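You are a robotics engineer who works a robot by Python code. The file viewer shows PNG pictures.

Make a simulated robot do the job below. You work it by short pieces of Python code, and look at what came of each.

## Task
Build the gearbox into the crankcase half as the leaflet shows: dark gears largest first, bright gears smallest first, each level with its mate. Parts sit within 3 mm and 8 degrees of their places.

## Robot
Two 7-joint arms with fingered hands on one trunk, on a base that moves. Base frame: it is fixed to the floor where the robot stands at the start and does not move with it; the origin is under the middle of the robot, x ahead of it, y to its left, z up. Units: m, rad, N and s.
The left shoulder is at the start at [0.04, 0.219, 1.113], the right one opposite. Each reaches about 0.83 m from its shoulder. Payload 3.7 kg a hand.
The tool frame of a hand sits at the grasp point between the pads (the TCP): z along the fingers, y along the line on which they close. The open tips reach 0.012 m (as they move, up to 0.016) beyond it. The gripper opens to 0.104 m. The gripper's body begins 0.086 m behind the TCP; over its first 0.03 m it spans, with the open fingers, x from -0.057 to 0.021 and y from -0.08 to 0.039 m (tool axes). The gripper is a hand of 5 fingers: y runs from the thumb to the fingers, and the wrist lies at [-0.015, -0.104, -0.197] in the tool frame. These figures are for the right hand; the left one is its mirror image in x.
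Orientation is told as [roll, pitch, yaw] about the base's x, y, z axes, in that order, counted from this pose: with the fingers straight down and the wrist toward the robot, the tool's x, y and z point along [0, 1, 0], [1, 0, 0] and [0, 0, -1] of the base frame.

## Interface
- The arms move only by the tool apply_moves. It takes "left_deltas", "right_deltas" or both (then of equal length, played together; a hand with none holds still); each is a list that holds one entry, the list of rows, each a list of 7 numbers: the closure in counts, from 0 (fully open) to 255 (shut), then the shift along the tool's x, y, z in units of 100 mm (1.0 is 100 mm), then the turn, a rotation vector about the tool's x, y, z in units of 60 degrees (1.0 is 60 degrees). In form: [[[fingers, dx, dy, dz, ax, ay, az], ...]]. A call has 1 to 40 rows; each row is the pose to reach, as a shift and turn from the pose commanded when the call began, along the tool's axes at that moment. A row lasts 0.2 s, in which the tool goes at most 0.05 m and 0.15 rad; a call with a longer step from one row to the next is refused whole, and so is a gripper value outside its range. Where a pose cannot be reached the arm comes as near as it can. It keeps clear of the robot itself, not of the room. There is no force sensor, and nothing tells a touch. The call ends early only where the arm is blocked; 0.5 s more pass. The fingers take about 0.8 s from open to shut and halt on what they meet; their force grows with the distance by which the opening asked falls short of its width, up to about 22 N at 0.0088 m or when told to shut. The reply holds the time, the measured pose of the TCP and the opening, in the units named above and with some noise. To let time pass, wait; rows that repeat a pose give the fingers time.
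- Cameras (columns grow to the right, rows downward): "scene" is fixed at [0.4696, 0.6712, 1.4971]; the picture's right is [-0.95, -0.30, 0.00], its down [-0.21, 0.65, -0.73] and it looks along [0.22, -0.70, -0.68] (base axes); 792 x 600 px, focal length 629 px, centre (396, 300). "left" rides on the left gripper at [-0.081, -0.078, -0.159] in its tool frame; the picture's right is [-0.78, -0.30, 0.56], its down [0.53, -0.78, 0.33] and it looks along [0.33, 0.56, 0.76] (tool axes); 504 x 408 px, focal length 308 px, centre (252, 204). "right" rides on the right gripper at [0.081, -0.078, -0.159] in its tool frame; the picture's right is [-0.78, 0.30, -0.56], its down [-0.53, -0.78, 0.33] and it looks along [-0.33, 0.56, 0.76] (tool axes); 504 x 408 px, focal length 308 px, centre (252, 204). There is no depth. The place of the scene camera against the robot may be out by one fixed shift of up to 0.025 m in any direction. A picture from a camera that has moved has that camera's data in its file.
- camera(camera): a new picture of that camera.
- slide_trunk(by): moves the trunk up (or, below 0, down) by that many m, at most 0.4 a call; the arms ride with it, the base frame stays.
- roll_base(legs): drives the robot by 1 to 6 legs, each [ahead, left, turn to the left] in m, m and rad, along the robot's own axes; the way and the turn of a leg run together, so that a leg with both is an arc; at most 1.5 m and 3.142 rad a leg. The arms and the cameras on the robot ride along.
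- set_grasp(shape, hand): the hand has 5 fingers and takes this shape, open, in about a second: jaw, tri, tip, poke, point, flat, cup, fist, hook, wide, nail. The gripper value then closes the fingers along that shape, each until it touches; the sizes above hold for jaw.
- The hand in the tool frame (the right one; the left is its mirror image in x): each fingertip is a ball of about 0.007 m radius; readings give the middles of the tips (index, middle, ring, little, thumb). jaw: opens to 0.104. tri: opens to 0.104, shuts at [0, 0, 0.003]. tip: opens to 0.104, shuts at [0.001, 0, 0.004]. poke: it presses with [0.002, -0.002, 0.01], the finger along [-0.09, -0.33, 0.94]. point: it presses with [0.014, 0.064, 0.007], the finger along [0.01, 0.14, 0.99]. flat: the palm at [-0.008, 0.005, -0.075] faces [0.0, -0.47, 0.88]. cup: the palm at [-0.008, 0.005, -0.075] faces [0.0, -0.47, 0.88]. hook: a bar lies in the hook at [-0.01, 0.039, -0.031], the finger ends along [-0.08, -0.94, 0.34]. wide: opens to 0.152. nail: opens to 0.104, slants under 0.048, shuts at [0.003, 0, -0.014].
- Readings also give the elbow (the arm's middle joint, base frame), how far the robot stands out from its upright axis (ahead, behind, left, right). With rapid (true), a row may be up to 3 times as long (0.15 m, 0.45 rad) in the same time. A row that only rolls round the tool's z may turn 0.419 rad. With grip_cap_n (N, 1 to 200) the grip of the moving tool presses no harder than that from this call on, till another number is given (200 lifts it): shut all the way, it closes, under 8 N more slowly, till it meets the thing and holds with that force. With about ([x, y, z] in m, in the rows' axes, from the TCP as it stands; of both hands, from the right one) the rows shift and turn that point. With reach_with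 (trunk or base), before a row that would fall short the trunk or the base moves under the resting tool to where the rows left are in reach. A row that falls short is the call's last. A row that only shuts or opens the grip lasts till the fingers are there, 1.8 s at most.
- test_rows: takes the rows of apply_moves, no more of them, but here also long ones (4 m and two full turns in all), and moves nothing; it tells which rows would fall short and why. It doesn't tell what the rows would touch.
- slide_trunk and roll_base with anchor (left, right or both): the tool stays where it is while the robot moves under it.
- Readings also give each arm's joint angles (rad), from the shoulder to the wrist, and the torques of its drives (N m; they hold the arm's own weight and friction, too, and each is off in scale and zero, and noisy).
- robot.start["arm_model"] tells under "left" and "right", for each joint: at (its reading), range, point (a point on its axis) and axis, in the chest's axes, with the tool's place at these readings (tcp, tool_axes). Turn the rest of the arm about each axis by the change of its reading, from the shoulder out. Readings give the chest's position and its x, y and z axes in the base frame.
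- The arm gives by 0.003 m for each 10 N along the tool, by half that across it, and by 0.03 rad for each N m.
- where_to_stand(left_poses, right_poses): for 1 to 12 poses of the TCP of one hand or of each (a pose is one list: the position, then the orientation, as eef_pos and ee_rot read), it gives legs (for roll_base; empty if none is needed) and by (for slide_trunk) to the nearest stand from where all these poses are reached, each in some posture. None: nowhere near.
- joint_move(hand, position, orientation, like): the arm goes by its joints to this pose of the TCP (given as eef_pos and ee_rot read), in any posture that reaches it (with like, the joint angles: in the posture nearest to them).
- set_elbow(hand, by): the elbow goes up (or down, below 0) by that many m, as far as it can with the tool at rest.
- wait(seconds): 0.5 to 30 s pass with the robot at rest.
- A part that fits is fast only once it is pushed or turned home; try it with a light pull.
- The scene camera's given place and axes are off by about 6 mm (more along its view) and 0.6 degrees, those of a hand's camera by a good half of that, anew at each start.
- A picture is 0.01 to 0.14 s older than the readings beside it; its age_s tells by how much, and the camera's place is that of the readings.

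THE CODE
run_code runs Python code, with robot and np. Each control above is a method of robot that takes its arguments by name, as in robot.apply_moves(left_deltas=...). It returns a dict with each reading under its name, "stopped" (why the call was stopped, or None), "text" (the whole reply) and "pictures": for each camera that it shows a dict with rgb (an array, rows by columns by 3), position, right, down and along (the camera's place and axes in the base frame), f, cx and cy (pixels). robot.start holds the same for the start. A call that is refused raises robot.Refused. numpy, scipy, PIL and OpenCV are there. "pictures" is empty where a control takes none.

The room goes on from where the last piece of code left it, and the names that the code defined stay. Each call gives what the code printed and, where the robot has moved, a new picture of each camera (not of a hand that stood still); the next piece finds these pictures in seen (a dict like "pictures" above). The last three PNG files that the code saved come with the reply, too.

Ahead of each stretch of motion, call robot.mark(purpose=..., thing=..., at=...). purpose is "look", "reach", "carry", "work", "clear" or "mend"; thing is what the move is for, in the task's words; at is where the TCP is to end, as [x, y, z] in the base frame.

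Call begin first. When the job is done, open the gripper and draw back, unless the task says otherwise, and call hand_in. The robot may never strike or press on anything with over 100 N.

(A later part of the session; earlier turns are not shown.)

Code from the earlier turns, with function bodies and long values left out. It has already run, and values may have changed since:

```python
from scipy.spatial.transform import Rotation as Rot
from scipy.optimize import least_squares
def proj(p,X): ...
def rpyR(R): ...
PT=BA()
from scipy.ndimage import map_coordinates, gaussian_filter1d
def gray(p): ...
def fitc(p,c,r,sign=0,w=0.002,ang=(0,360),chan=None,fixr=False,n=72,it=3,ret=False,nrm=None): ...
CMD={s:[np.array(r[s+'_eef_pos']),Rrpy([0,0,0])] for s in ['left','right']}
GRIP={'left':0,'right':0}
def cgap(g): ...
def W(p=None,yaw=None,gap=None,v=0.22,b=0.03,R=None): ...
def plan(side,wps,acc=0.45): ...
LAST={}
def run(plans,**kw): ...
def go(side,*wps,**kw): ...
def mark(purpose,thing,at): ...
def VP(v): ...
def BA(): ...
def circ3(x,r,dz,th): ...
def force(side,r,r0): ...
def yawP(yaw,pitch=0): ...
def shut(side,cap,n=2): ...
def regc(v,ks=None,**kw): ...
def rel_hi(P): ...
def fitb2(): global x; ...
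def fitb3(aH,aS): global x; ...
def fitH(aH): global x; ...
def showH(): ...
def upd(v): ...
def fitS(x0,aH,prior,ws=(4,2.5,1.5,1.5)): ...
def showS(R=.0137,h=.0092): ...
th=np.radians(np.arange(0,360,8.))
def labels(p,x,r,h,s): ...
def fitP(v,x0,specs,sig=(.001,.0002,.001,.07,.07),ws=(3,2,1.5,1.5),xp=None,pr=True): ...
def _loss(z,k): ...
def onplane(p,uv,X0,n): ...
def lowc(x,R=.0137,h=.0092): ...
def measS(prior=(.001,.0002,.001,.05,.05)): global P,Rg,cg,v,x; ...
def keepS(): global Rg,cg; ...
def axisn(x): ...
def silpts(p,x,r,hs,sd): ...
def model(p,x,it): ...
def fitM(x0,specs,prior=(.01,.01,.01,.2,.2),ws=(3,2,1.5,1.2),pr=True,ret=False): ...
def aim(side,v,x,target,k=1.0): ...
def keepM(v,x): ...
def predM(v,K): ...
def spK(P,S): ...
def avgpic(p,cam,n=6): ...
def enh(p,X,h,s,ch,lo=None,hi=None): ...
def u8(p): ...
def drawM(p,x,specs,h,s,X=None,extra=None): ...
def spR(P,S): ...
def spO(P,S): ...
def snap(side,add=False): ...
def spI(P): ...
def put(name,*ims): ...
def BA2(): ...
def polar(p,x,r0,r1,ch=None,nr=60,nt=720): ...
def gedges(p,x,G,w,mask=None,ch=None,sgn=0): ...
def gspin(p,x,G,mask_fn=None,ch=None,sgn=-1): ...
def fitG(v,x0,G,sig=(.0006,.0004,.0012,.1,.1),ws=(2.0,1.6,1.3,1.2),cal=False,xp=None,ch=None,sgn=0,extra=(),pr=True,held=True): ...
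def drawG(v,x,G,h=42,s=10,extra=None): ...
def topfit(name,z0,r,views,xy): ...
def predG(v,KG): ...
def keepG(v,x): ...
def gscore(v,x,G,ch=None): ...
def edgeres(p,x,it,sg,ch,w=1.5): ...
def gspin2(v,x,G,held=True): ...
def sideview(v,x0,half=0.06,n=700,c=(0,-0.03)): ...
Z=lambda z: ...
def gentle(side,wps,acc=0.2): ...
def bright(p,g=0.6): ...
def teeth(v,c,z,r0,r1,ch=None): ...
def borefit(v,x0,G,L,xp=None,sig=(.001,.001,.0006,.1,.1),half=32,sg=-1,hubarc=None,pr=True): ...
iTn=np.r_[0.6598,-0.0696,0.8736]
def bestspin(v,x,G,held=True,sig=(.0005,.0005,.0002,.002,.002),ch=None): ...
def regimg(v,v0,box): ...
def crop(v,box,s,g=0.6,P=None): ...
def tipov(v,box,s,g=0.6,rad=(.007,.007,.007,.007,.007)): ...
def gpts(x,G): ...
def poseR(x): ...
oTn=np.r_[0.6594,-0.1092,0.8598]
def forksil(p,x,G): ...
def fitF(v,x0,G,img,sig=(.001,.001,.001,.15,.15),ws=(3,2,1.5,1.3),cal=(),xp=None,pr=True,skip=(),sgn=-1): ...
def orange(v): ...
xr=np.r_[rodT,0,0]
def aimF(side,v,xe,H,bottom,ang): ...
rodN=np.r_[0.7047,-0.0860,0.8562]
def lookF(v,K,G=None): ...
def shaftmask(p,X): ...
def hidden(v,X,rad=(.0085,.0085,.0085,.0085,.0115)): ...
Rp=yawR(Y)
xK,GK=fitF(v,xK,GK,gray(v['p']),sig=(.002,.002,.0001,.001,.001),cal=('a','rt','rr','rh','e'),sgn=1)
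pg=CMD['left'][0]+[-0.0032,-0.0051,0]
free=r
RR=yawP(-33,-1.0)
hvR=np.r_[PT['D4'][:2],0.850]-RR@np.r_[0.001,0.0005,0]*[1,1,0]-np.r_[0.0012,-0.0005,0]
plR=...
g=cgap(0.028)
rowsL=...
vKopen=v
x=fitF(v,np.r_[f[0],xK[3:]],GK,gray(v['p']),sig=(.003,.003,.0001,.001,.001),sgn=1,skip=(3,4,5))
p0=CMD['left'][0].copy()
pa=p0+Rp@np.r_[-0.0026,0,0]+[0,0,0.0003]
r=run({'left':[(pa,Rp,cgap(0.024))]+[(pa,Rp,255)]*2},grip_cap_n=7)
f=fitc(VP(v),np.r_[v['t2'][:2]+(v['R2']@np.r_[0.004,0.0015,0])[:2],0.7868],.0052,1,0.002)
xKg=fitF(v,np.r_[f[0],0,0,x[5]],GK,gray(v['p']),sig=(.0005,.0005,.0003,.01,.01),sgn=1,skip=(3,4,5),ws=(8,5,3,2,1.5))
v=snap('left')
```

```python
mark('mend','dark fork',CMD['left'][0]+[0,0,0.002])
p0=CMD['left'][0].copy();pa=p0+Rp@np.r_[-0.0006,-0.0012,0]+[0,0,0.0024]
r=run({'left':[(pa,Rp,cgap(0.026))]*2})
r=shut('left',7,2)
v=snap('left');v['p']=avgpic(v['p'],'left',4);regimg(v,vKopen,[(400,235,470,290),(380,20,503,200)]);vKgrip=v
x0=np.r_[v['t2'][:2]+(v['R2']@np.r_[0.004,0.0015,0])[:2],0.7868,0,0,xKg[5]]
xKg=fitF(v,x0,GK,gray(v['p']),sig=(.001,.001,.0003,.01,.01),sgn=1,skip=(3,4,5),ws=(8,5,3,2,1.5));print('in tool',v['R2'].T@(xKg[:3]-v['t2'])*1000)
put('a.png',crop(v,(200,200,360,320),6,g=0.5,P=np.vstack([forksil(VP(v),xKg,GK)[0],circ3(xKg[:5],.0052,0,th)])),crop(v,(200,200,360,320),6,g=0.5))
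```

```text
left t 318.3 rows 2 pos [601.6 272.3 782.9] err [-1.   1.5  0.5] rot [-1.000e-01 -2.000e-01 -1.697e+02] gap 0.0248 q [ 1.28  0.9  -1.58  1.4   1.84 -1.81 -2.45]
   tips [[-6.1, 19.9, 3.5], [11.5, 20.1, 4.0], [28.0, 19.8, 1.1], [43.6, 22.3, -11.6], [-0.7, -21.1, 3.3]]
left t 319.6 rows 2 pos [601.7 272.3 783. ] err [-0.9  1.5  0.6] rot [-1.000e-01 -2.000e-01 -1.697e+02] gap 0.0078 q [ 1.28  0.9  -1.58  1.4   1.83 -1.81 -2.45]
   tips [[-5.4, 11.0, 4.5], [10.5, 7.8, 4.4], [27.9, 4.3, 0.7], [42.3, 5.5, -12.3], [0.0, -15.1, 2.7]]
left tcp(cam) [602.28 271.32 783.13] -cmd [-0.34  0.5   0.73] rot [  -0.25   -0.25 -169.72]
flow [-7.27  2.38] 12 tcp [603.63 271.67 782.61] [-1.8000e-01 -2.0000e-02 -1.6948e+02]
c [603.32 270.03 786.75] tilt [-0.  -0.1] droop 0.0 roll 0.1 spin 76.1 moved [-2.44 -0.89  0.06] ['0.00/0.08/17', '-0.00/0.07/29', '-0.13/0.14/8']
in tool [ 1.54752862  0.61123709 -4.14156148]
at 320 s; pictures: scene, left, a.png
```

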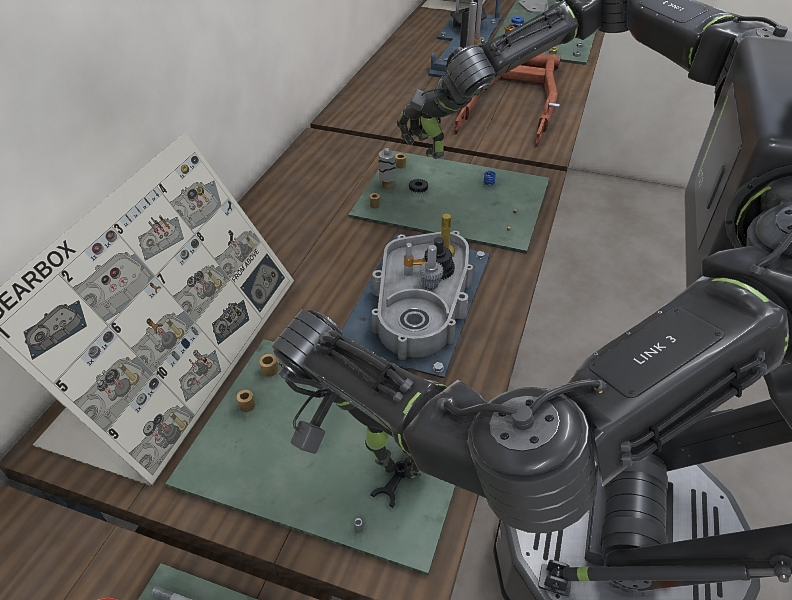

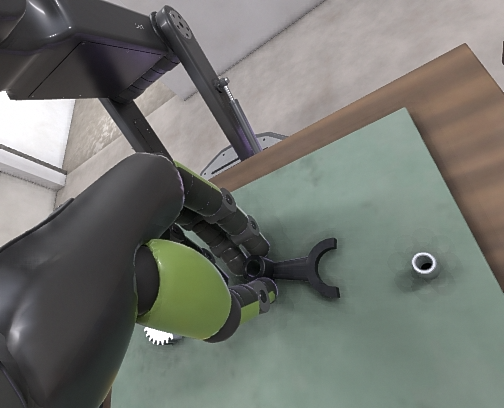

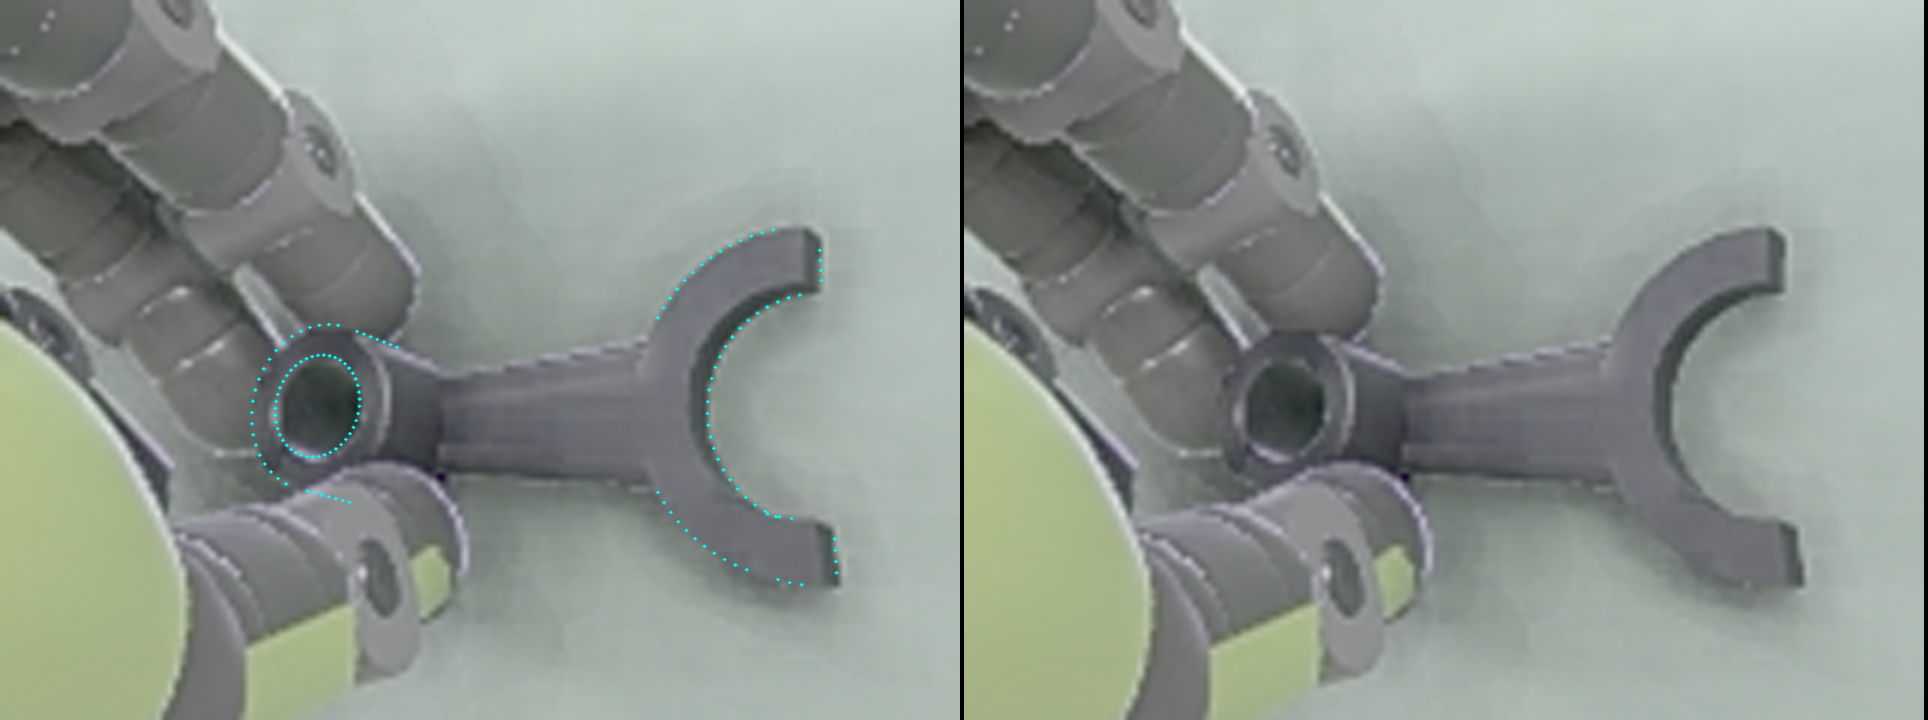

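```python
KK=keepG(vKgrip,xKg)
v=snap('right');v['p']=avgpic(v['p'],'right',6);regc(v,['D4']);vD4=v
res=[]
for N in (22,23,24,25):
    G=dict(N=N,rt=0.00075*(N+2)+.0002,rr=0.00075*(N-2)+.0004,a=1.45,rb=0.0085,t=0.0093)
    x=bestspin(v,np.r_[PT['D4'],0,0,0],G);res.append((gscore(v,x,G),N,x,G))
_,N,x,G=max(res,key=lambda o:o[0])
xD4,GD4=fitG(v,x,G,sig=(.001,.001,.0002,.002,.002),cal=True,ws=(1.5,1.2,1.2));print(GD4)
print('in tool',v['R2'].T@(xD4[:3]-v['t2'])*1000,'drum in tool',v['R2'].T@(PT['drumtop']-v['t2'])*1000)
vb=dict(v);vb['p']=bright(v['p'],0.55)
xd=np.r_[PT['drumtop'],0,0]
put('a.png',drawG(vb,xD4,GD4,h=40,s=9),crop(v,(140,125,250,235),8,g=1,P=np.vstack([circ3(xd,.0055,0,th),circ3(xd,.015,-.009,th)])))
```

```text
right tcp(cam) [ 769.27 -377.24  849.74] -cmd [-0.28 -0.03 -0.26] rot [ 2.000e-02 -8.900e-01 -3.282e+01]
reg ['D4'] res px [-0.    0.01] 
  tcp [ 769.09 -377.15  849.67] -cmd [-0.46  0.05 -0.33] [ 2.000e-02 -8.700e-01 -3.282e+01]
[np.float32(10.2), np.float32(10.1), np.float32(10.1), np.float32(10.0), np.float32(10.1), np.float32(9.7), np.float32(9.6), np.float32(9.8)]
[np.float32(12.1), np.float32(12.0), np.float32(11.8), np.float32(12.0), np.float32(12.4), np.float32(12.4), np.float32(12.2), np.float32(12.2)]
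[np.float32(16.0), np.float32(15.5), np.float32(14.3), np.float32(14.6), np.float32(15.5), np.float32(15.9), np.float32(16.8), np.float32(16.7)]
[np.float32(18.4), np.float32(18.4), np.float32(18.4), np.float32(18.3), np.float32(15.0), np.float32(15.0), np.float32(14.9), np.float32(18.3)]
c [ 771.68 -377.22  780.36] tilt [0. 0.] spin 1.5 moved in tool [-0.02 -0.02 -0.  ] res ['0.00/0.24/21', '-0.01/0.13/25', '-0.00/0.15/46', '-0.00/0.06/36']
{'N': 25, 'rt': np.float64(0.020197058714475948), 'rr': np.float64(0.017764310624853237), 'a': np.float64(1.6416343248987293), 'rb': np.float64(0.008278488786941738), 't': 0.0093}
in tool [ 1.3261407   1.15854647 69.33480006] drum in tool [47.73864304 48.33164175 -5.67918078]
at 320 s; pictures: a.png
```

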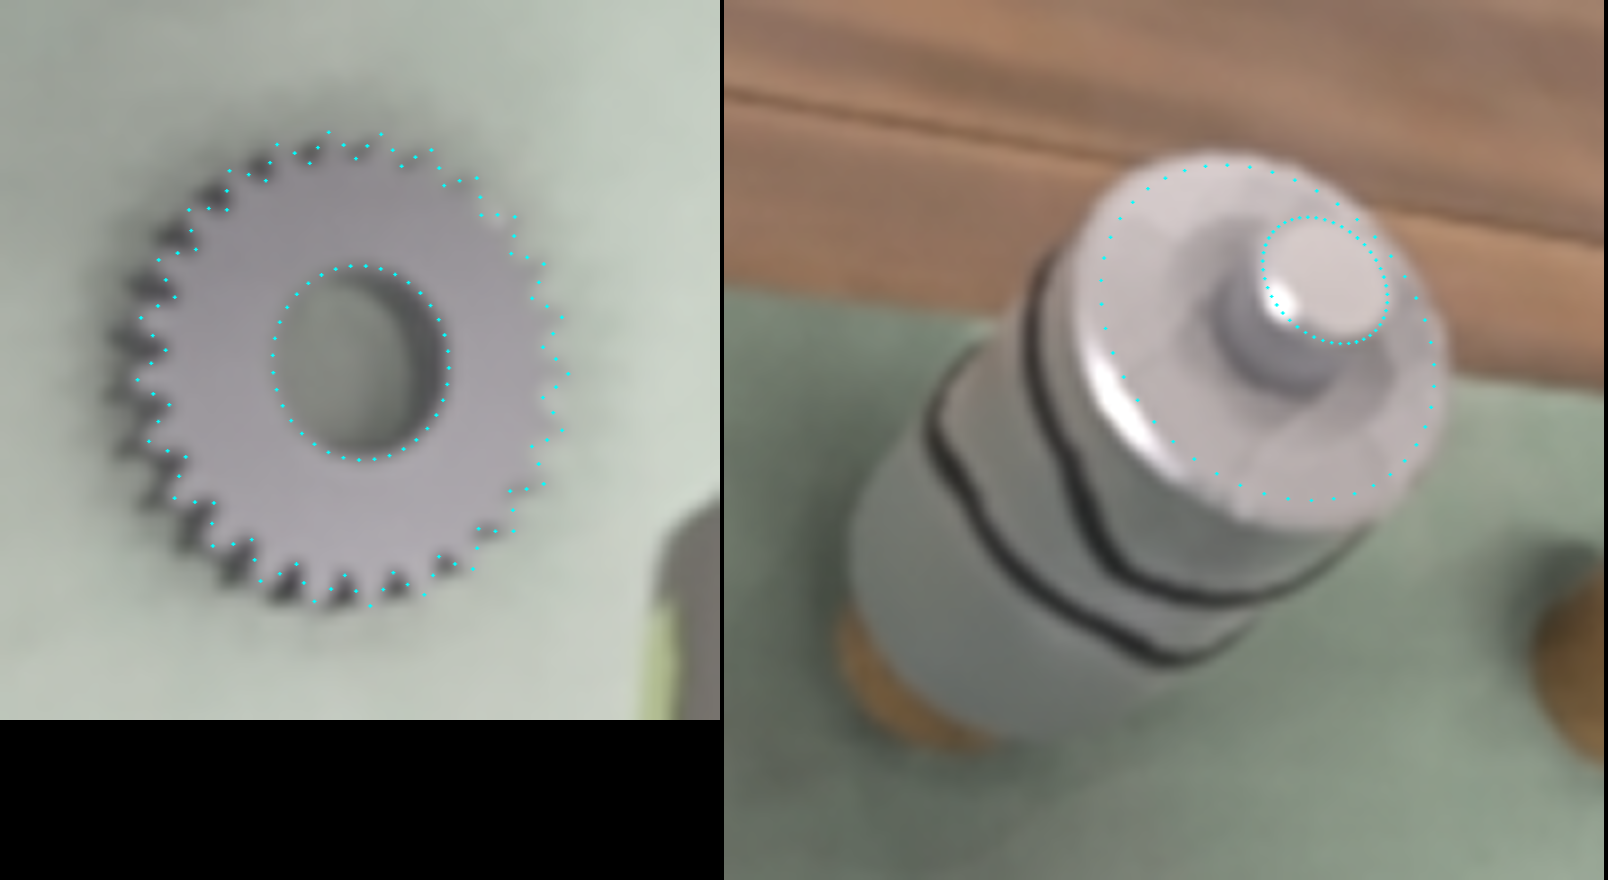

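```python
mark('carry','dark fork',rodN+[0,0,0.017])
p0=CMD['left'][0].copy()
r=run({'left':[(p0+[0,0,z],Rp,255) for z in (0.003,0.011,0.022,0.032)]})
v=snap('left');v['p']=avgpic(v['p'],'left',4);v['t2'],v['R2']=v['t'],v['R']
xp=predG(v,KK);print((xp[:3]*1000).round(2),np.degrees(xp[3:]).round(1))
x=fitF(v,xp,GK,gray(v['p']),sig=(.0007,.0007,.0007,.15,.15),sgn=1,skip=(5,),ws=(7,5,3,2,1.5))
put('a.png',crop(v,(200,200,360,320),6,g=0.5,P=np.vstack([forksil(VP(v),xp,GK)[0]])),crop(v,(200,200,360,320),6,g=0.5,P=np.vstack([forksil(VP(v),x,GK)[0],circ3(x[:5],.0052,0,th),circ3(x[:5],.0052,-.015,th)])))
```

```text
left t 320.8 rows 4 pos [601.4 271.7 815.3] err [-1.2  0.9  0.9] rot [-1.000e-01 -1.000e-01 -1.697e+02] gap 0.008 q [ 1.32  0.92 -1.54  1.44  1.86 -1.87 -2.41]
   tips [[-5.4, 11.0, 4.5], [10.5, 7.8, 4.4], [27.9, 4.3, 0.7], [42.3, 5.5, -12.3], [0.0, -15.1, 2.7]]
left tcp(cam) [601.85 271.61 813.58] -cmd [-0.76  0.79 -0.82] rot [-9.0000e-02 -1.3000e-01 -1.6968e+02]
[601.54 269.97 817.72] [-0.1  0.  75.9]
c [601.69 269.67 817.09] tilt [-2.5 -2.8] droop 1.6 roll 3.4 spin 74.3 moved [ 0.32 -0.1   0.63] ['0.01/0.08/28', '0.00/0.09/27', '-0.03/0.11/8', '0.34/0.34/9', '0.31/0.31/7']
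at 321 s; pictures: scene, left, a.png
```

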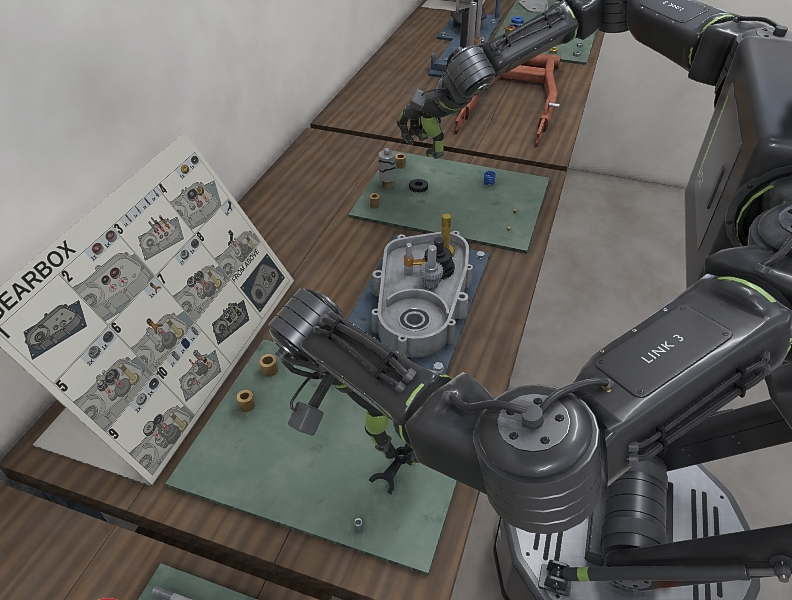

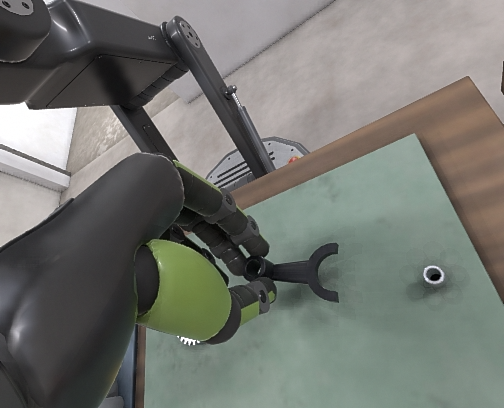

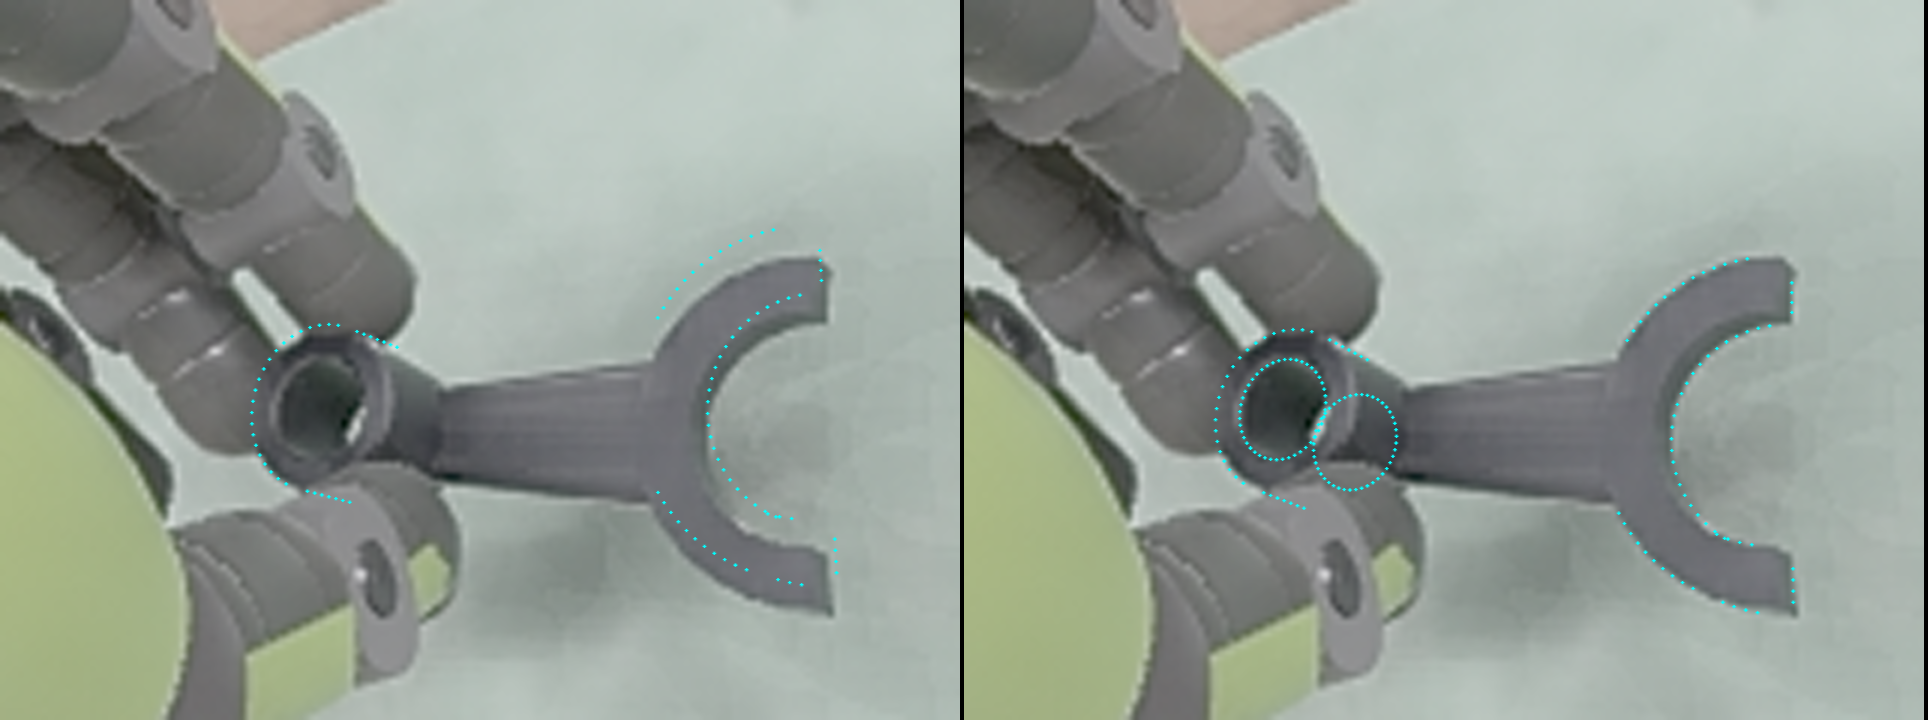

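```python
vKl=v;xKl=x.copy();KK=keepG(v,x)
hubI=np.r_[0.6603,-0.0692,0.8355]
angI=np.arctan2(hubI[1]-rodN[1],hubI[0]-rodN[0]);print(np.degrees(angI),np.hypot(*(hubI-rodN)[:2]))
dR=Rot.from_rotvec([0,0,angI]).as_matrix()@poseR(x).T
Rh=dR@CMD['left'][1];inT=v['R2'].T@(x[:3]-v['t2'])
hov=np.r_[rodN[:2],0.8785+0.0158]-Rh@inT-np.r_[-0.001,0.002,0.0005];print(hov,np.degrees(rpyR(Rh)))
mark('carry','dark fork',hov)
pl=plan('left',[W(np.r_[0.625,0.19,0.89],yaw=-150,v=0.17,b=0.06),W(np.r_[hov[0],hov[1]+0.006,0.908],R=Rh,v=0.2,b=0.015),W(hov,v=0.04)],acc=0.25)
print(len(pl),[np.round(p[0]*1000).tolist() for p in pl])
r=run({'left':pl})
v=snap('left');v['p']=avgpic(v['p'],'left',4);regc(v,['a','b','c','dnear','drum']);vKh=v
xp=predG(v,KK);print((xp[:3]*1000).round(2),np.degrees(xp[3:]).round(1))
put('a.png',crop(v,(200,190,380,350),5,g=0.7,P=np.vstack([forksil(VP(v),xp,GK)[0],circ3(xp[:5],.0052,0,th),circ3(xp[:5],.0052,-.015,th)])),crop(v,(200,190,380,350),5,g=0.7))
```

```text
159.27444113443946 0.04747209706764595
[ 0.70362093 -0.08780386  0.89036794] [ -2.94923662  -2.32980567 -84.91967889]
20 [[604.0, 266.0, 819.0], [606.0, 257.0, 827.0], [611.0, 242.0, 841.0], [615.0, 225.0, 857.0], [620.0, 208.0, 872.0], [626.0, 188.0, 884.0], [632.0, 167.0, 891.0], [638.0, 144.0, 893.0], [645.0, 121.0, 895.0], [652.0, 98.0, 896.0], [658.0, 75.0, 898.0], [665.0, 52.0, 899.0], [672.0, 28.0, 901.0], [678.0, 5.0, 902.0], [685.0, -18.0, 904.0], [692.0, -41.0, 905.0], [698.0, -62.0, 907.0], [702.0, -77.0, 907.0], [704.0, -86.0, 897.0], [704.0, -88.0, 890.0]]
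left t 325.7 rows 20 pos [703.3 -86.7 891.3] err [-0.3  1.1  0.9] rot [ -2.9  -2.2 -84.7] gap 0.0081 q [ 1.47  0.4  -1.55  1.43  1.87 -0.96 -0.57]
   tips [[-5.4, 11.0, 4.5], [10.5, 8.9, 4.5], [27.9, 4.3, 0.7], [42.3, 5.5, -12.3], [0.0, -15.1, 2.7]]
left tcp(cam) [703.16 -86.09 891.54] -cmd [-0.47  1.72  1.17] rot [ -3.1   -2.17 -84.7 ]
reg ['a', 'b', 'c', 'dnear', 'drum'] res px [-1.34  0.23  0.61  0.01  0.04  0.1   0.01 -0.11 -0.02 -0.16] 
  tcp [702.35 -84.93 891.44] -cmd [-1.27  2.87  1.07] [ -3.06  -2.03 -84.74]
[704.42 -85.13 894.87] [  0.4   0.  159.1]
at 326 s; pictures: scene, left, a.png
```

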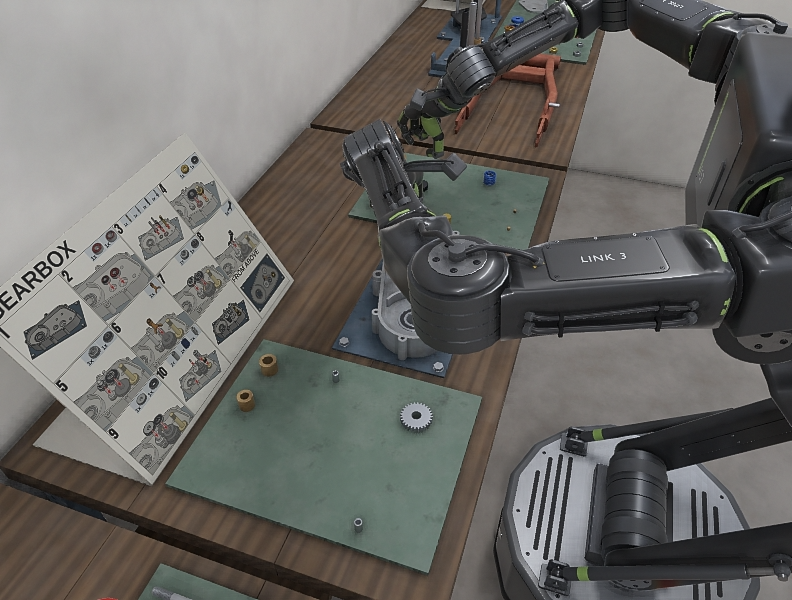

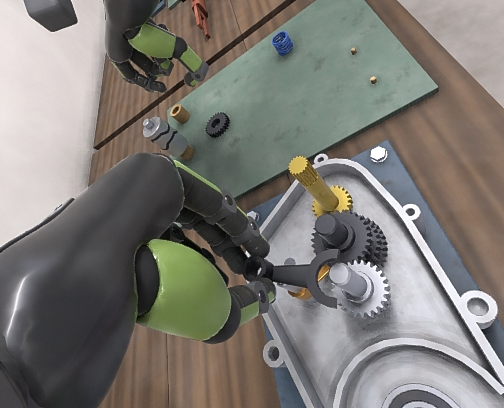

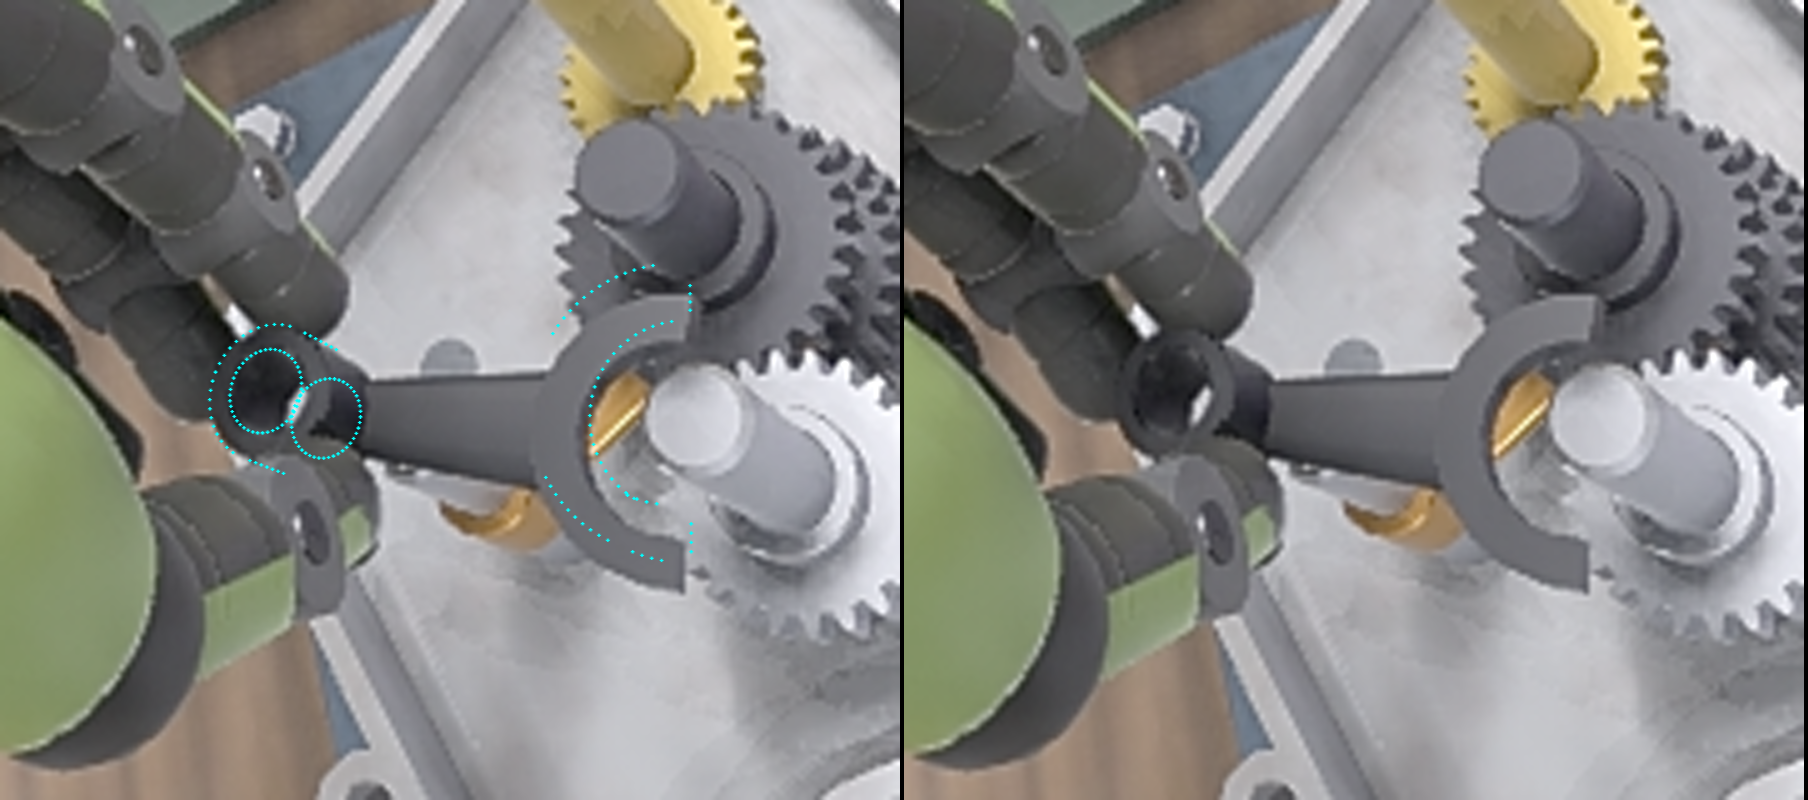

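```python
v=vKh
for k in ('a','drum'): v['obs'].pop(k,None)
regc(v,['b','c','dnear','dfar','D4']);P=VP(v)
for k,r_,X in (('oT',.0075,oTn),('iT',.0062,iTn),('kT',.0072,PT['kT'])):
    f=fitc(P,X,r_,0 if k!='kT' else -1,0.0015,chan=None if k!='kT' else [1,0,-1]);print(k,(f[0]*1000).round(2),round(f[1]*2000,1),round(f[2],2))
xp=predG(v,KK);x0=xp.copy();x0[5]-=0.06
for sg in (1,0):
    x=fitF(v,x0,GK,gray(v['p']),sig=(.0007,.0007,.0007,.15,.15),sgn=sg,skip=(5,3),ws=(5,3,2,1.5,1.5),xp=xp)
    print('   bottom',((x[:3]-axisn(x)*GK['H'])*1000).round(2),'ring',((x[:3]+poseR(x)@np.r_[GK['a']/100,0,-GK['H']])*1000).round(2))
def drawK(v,x,box,s,g=0.5,extra=None):
    Pp=[forksil(VP(v),x,GK)[0],circ3(x[:5],.0052,0,th),circ3(x[:5],.0052,-.015,th)]+([] if extra is None else [extra])
    return crop(v,box,s,g=g,P=np.vstack(Pp))
put('a.png',drawK(v,x,(230,230,350,320),8),crop(v,(230,230,350,320),8,g=0.5))
```

```text
reg ['b', 'c', 'dnear', 'dfar', 'D4'] res px [ 0.38 -0.01 -0.09  0.07  0.04 -0.04 -0.08 -0.01 -0.11  0.02] 
  tcp [702.3  -85.07 891.06] -cmd [-1.32  2.73  0.69] [ -3.07  -2.03 -84.78]
oT [ 659.95 -109.35  859.8 ] 14.7 0.09
iT [660.52 -69.26 873.6 ] 11.3 0.05
kT [ 659.26 -154.37  875.42] 14.8 0.11
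c [704.29 -85.   894.3 ] tilt [-1.2 -2.9] droop 3.1 roll 0.1 spin 155.6 moved [-0.04 -0.29  0.19] ['-0.05/0.11/22', '-0.08/0.13/25', '-0.08/0.08/5', '-0.09/0.22/6']
   bottom [705.08 -85.33 878.52] ring [662.39 -65.97 875.97]
c [704.43 -84.91 894.19] tilt [-1.1 -2. ] droop 2.2 roll -0.2 spin 155.7 moved [ 0.1  -0.37  0.29] ['0.01/0.14/27', '-0.06/0.14/27', '0.04/0.11/6', '-0.11/0.26/7']
   bottom [704.97 -85.2  878.4 ] ring [662.22 -65.88 876.58]
at 326 s; pictures: a.png
```

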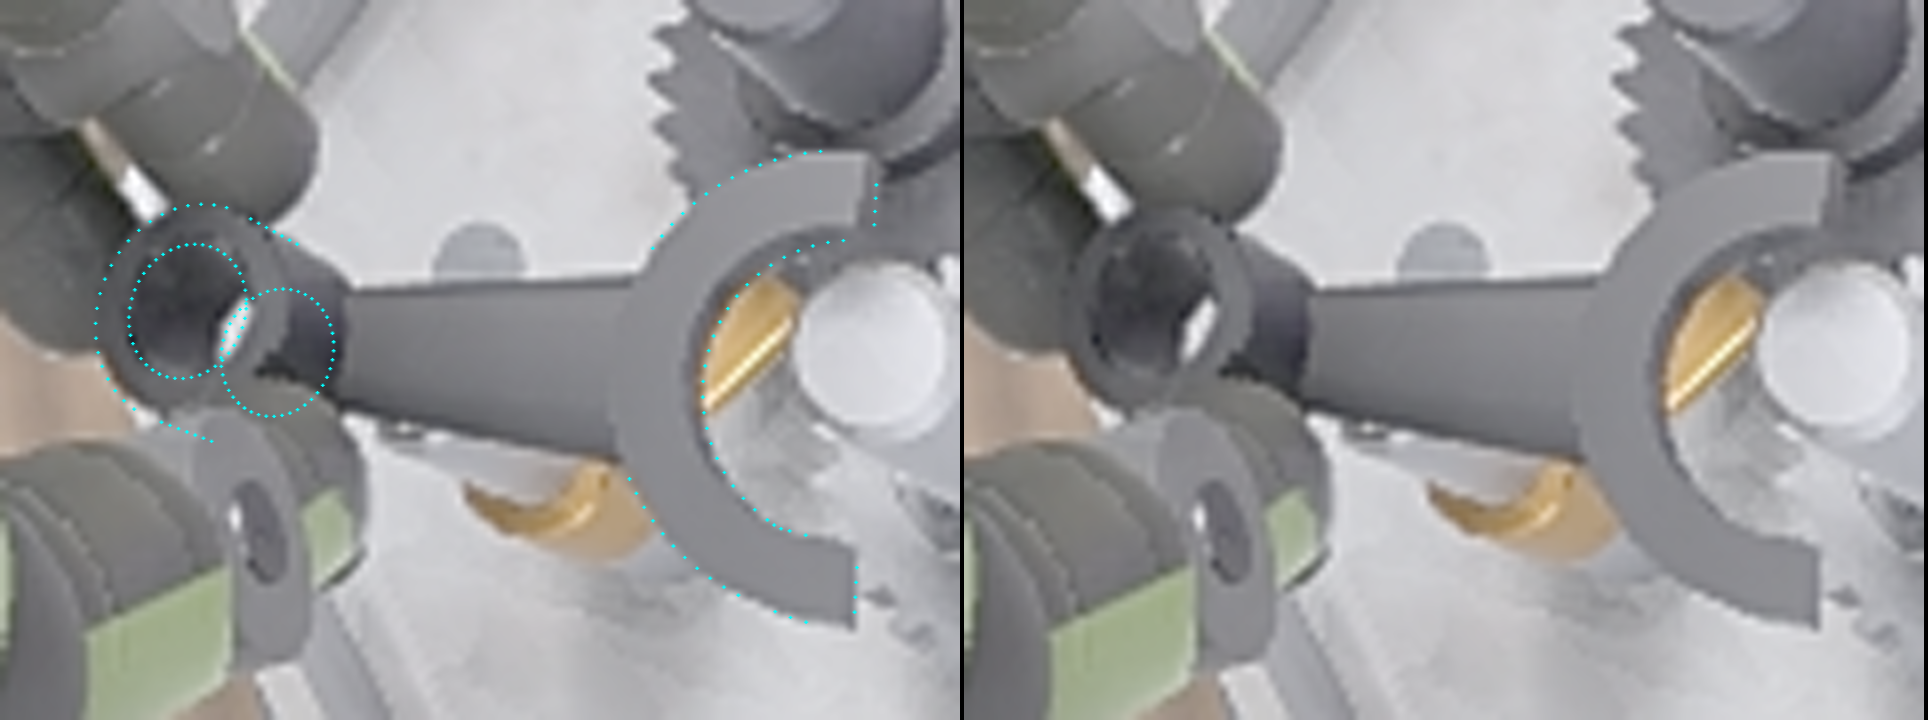

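```python
xKh=x.copy();xKh[3:5]=np.radians([-1.1,-2.3]);KK=keepG(vKh,xKh)
pa,Ra=aimF('left',vKh,xKh,GK['H'],rodN+[0,0.0007,0.002],angI);print(pa,np.degrees(rpyR(Ra)))
mark('carry','dark fork',pa)
p0=CMD['left'][0].copy()
r=go('left',W(np.r_[pa[:2],p0[2]-0.005],R=Ra,v=0.035,b=0.003),W(pa,v=0.035))
v=snap('left');v['p']=avgpic(v['p'],'left',4);regc(v,['b','c','dnear','dfar','D4']);P=VP(v)
def lookK(v,K,sig=(.0007,.0007,.0007,.1,.1),sgn=0,skip=(3,5),ws=(4,3,2,1.5,1.5)):
    xp=predG(v,K);print('pred',(xp[:3]*1000).round(2),np.degrees(xp[3:]).round(1),'bottom',((xp[:3]-axisn(xp)*GK['H'])*1000).round(2))
    x=fitF(v,xp,GK,gray(v['p']),sig=sig,sgn=sgn,skip=skip,ws=ws)
    print('   bottom',((x[:3]-axisn(x)*GK['H'])*1000).round(2),'ring',((x[:3]+poseR(x)@np.r_[GK['a']/100,0,-GK['H']])*1000).round(2));return xp,x
xp,x=lookK(v,KK)
sh=np.vstack([silpts(P,xr,.0046,np.linspace(-.027,-.005,12),s_) for s_ in (1,-1)]+[circ3(xr,.0036,0,th)])
put('a.png',drawK(v,x,(230,225,350,325),8,g=.7,extra=sh),crop(v,(230,225,350,325),8,g=0.7))
```

```text
[ 0.70378125 -0.08828     0.87026763] [ -5.14295961  -1.02906723 -81.25819177]
left t 327.3 rows 6 pos [703.8 -86.6 871.5] err [0.  1.7 1.2] rot [ -5.   -1.1 -81.2] gap 0.0078 q [ 1.44  0.39 -1.57  1.41  1.84 -0.93 -0.51]
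   tips [[-5.4, 11.0, 4.5], [10.4, 7.8, 3.7], [27.9, 4.3, 0.7], [42.3, 5.5, -12.3], [-0.9, -15.9, 3.7]]
left tcp(cam) [703.05 -86.91 870.65] -cmd [-0.74  1.37  0.38] rot [ -5.09  -1.1  -81.15]
reg ['b', 'c', 'dnear', 'dfar', 'D4'] res px [ 0.2  -0.22 -0.02  0.11  0.02  0.02 -0.07 -0.05 -0.12  0.14] 
  tcp [701.83 -85.68 871.19] -cmd [-1.95  2.6   0.92] [ -5.1   -0.97 -81.23]
pred [704.05 -85.43 874.24] [ -0.2  -0.2 159.2] bottom [704.1  -85.49 858.44]
c [704.06 -84.67 874.07] tilt [-7.8 -2.3] droop 4.6 roll -6.7 spin 162.3 moved [ 0.14 -0.75  0.14] ['0.01/0.16/27', '0.21/0.50/29', '-0.03/0.72/8', '-0.20/0.20/7']
   bottom [704.69 -86.82 858.43] ring [660.04 -72.81 854.7 ]
at 327 s; pictures: scene, left, a.png
```

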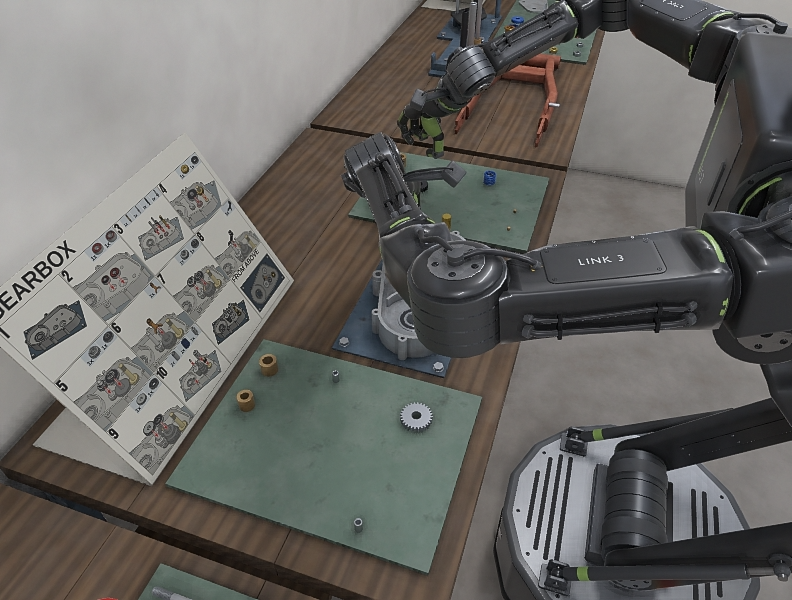

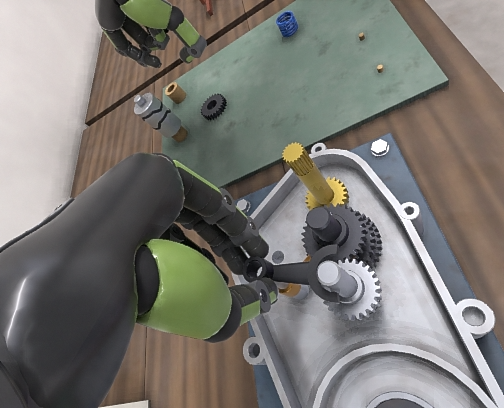

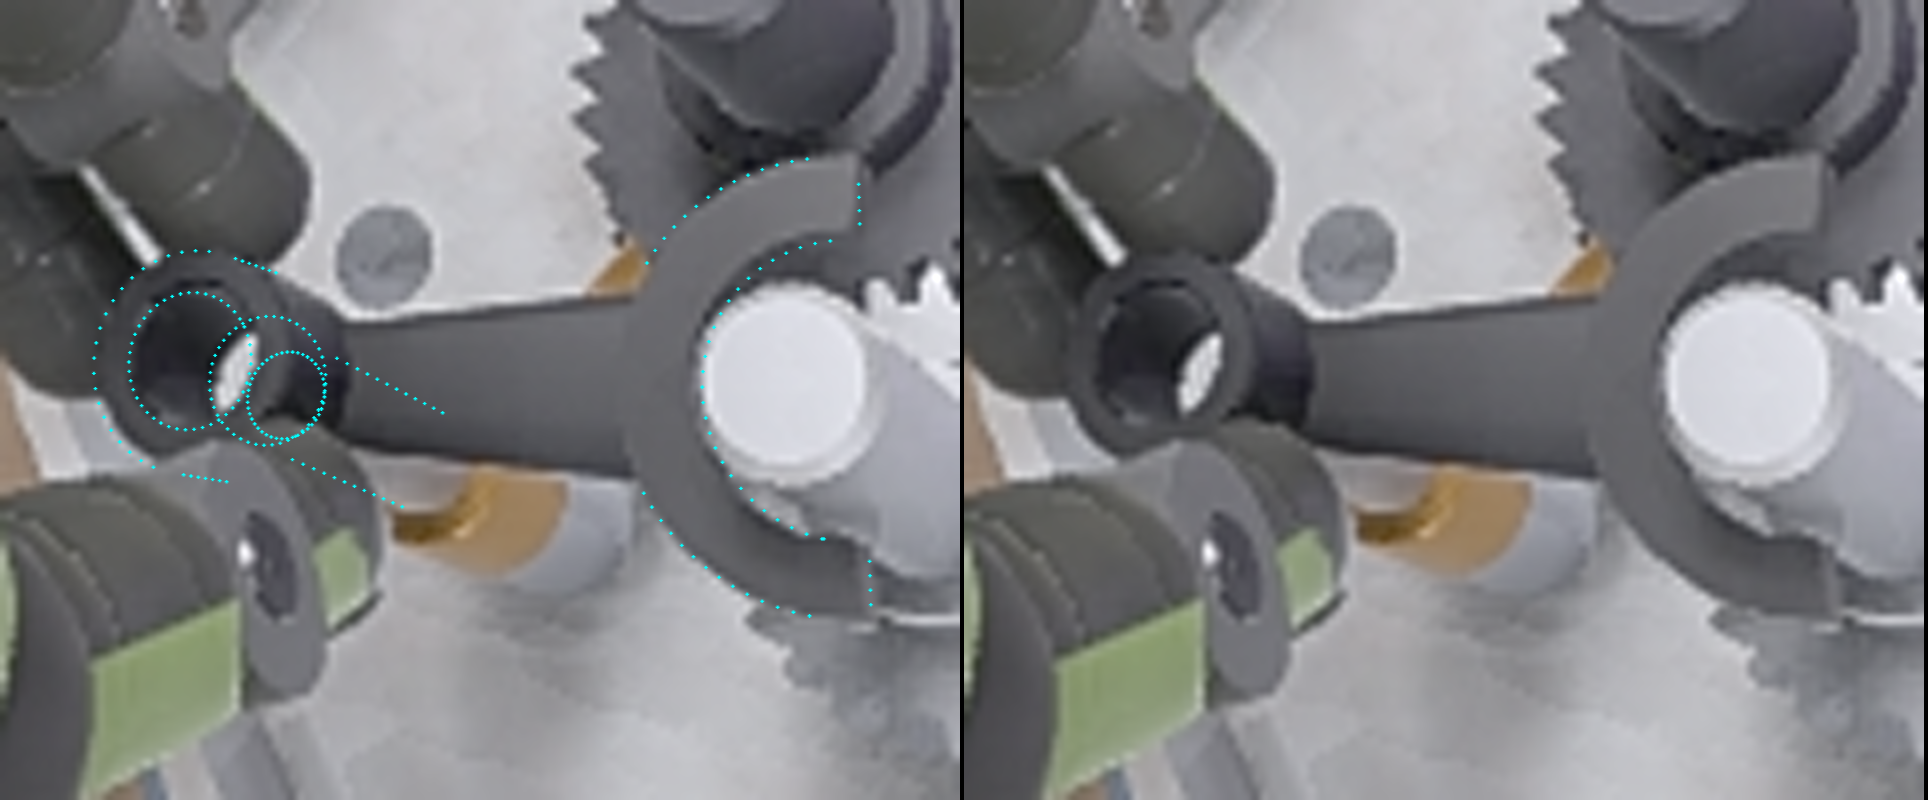

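```python
vK2=v
def fitK2(v,x0,xp,ws=(2.5,2,1.5,1.3),sig=(.001,.001,.001,.2,.2),wr=1.0,L=0.015,arc=40):
    p=VP(v);x=np.array(x0,float);img=gray(v['p']);sig=np.array(sig)
    def pts(x):
        X,n,tg,k=forksil(p,x,GK);R=poseR(x);C=R.T@(p['position']-x[:3]);a0=np.arctan2(C[1],C[0])
        a1=a0+np.pi+np.radians(np.arange(-arc,arc+1,6.));a2=a0+np.radians(np.arange(-arc,arc+1,6.));a3=a0+np.radians(np.r_[np.arange(60,301,10.)])
        Q=np.vstack([np.c_[.0051*np.cos(a1),.0051*np.sin(a1),-L+0*a1],np.c_[.0051*np.cos(a2),.0051*np.sin(a2),-.0003+0*a2],np.c_[.0054*np.cos(a3),.0054*np.sin(a3),0*a3]]);A=np.r_[a1,a2,a3];m=np.c_[np.cos(A),np.sin(A),0*A]
        return np.vstack([X,x[:3]+Q@R.T]),np.vstack([n,m@R.T]),np.vstack([tg,np.cross([0,0,1],m)@R.T]),np.r_[k,0*a1+6,0*a2+7,0*a3+8].astype(int)
    for w in ws:
        X,n,tg,k=pts(x);U=proj(p,X);T=proj(p,X+tg*1e-4)-U;N=np.stack([T[:,1],-T[:,0]],-1);N/=np.linalg.norm(N,axis=1)[:,None];N*=np.sign(((proj(p,X+n*1e-4)-U)*N).sum(1))[:,None]
        t=np.linspace(-w,w,41);Q=U[:,None]+N[:,None]*t[None,:,None]-0.5
        I=map_coordinates(img,[Q[...,1],Q[...,0]],order=3,mode='nearest');Gd=gaussian_filter1d(I,2,axis=1,order=1,mode='nearest')
        Gd=np.where(np.isin(k,(6,7))[:,None],-Gd,np.where((k==8)[:,None],Gd,np.abs(Gd)))
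        j=Gd.argmax(1);g=Gd.max(1);ok=(j>0)&(j<40)&(g>0.15*np.median(g))&~np.isin(k,(5,3))&~shaftmask(p,X);E=(U+N*t[j][:,None])[ok];Nn=N[ok];wt=np.where(k[ok]<3,wr,1.0)
        f=lambda y:np.r_[((proj(p,pts(y)[0][ok])-E)*Nn).sum(1)*wt,np.r_[v['R2'].T@(y[:3]-xp[:3]),y[3:5]-xp[3:5]]/sig*0.4]
        s_=least_squares(f,x,loss=lambda z:_loss(z,5),f_scale=0.25,x_scale=[.001]*3+[.02]*3);x=s_.x
    res=s_.fun[:ok.sum()];kk=k[ok]
    print('c',(x[:3]*1000).round(2),'tilt',np.degrees(x[3:5]).round(1),'spin %.1f'%np.degrees(x[5]),['%d:%.2f/%.2f/%d'%(i,np.median(res[kk==i]),np.median(np.abs(res[kk==i])),(kk==i).sum()) for i in np.unique(kk)])
    print('   bottom',((x[:3]-axisn(x)*GK['H'])*1000).round(2),'ring',((x[:3]+poseR(x)@np.r_[GK['a']/100,0,-GK['H']])*1000).round(2))
    return x
fitK2(vKl,xKl,xKl,arc=25);fitK2(vKh,xKh,xKh,arc=25)
ys=[fitK2(v,x0_,xp,wr=wr) for x0_ in (x,(x+xp)/2) for wr in (1,0.4)]
put('a.png',drawK(v,ys[0],(230,225,350,325),8,g=.5),drawK(v,ys[3],(230,225,350,325),8,g=.5))
```

```text
c [601.66 269.35 816.2 ] tilt [-3.  -0.1] spin 73.8 ['0:-0.13/0.13/28', '1:-0.06/0.14/29', '2:-0.22/0.25/8', '4:-0.08/0.54/7', '6:-0.17/0.17/9', '7:0.01/0.15/9', '8:0.21/0.40/23']
   bottom [601.69 268.53 800.42] ring [614.77 313.56 798.09]
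c [704.22 -84.89 894.5 ] tilt [-1.6 -2.5] spin 155.5 ['0:-0.09/0.13/28', '1:-0.04/0.11/29', '2:-0.07/0.31/8', '4:0.07/0.31/7', '6:-0.04/0.16/9', '7:-0.22/0.22/9', '8:-0.18/0.60/25']
   bottom [704.92 -85.34 878.72] ring [662.26 -65.9  876.27]
c [704.29 -85.45 872.93] tilt [-3.4 -2.1] spin 162.9 ['0:-0.11/0.19/27', '1:0.12/0.24/14', '2:0.61/0.77/8', '4:-0.06/0.12/7', '6:0.04/0.10/14', '7:-0.13/0.13/14', '8:0.28/0.77/25']
   bottom [704.88 -86.39 857.17] ring [660.05 -72.65 854.69]
c [703.83 -85.46 873.45] tilt [-2.3 -3.2] spin 163.1 ['0:-0.13/0.13/28', '1:0.09/0.15/14', '2:0.18/0.40/8', '4:0.17/0.26/7', '6:-0.01/0.06/14', '7:-0.08/0.13/14', '8:-0.50/0.59/25']
   bottom [704.71 -86.1  857.68] ring [659.86 -72.54 854.62]
c [704.27 -85.49 872.94] tilt [-3.2 -2.3] spin 162.9 ['0:-0.12/0.18/28', '1:0.08/0.21/14', '2:0.60/0.77/8', '4:-0.09/0.10/7', '6:0.03/0.10/14', '7:-0.15/0.15/14', '8:0.17/0.72/25']
   bottom [704.91 -86.36 857.17] ring [660.08 -72.65 854.58]
c [703.87 -85.48 873.38] tilt [-2.2 -3.3] spin 163.1 ['0:-0.14/0.14/28', '1:0.04/0.08/13', '2:0.17/0.39/8', '4:0.17/0.21/7', '6:-0.00/0.04/14', '7:-0.08/0.14/14', '8:-0.51/0.60/25']
   bottom [704.77 -86.09 857.61] ring [659.93 -72.54 854.51]
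at 327 s; pictures: a.png
```

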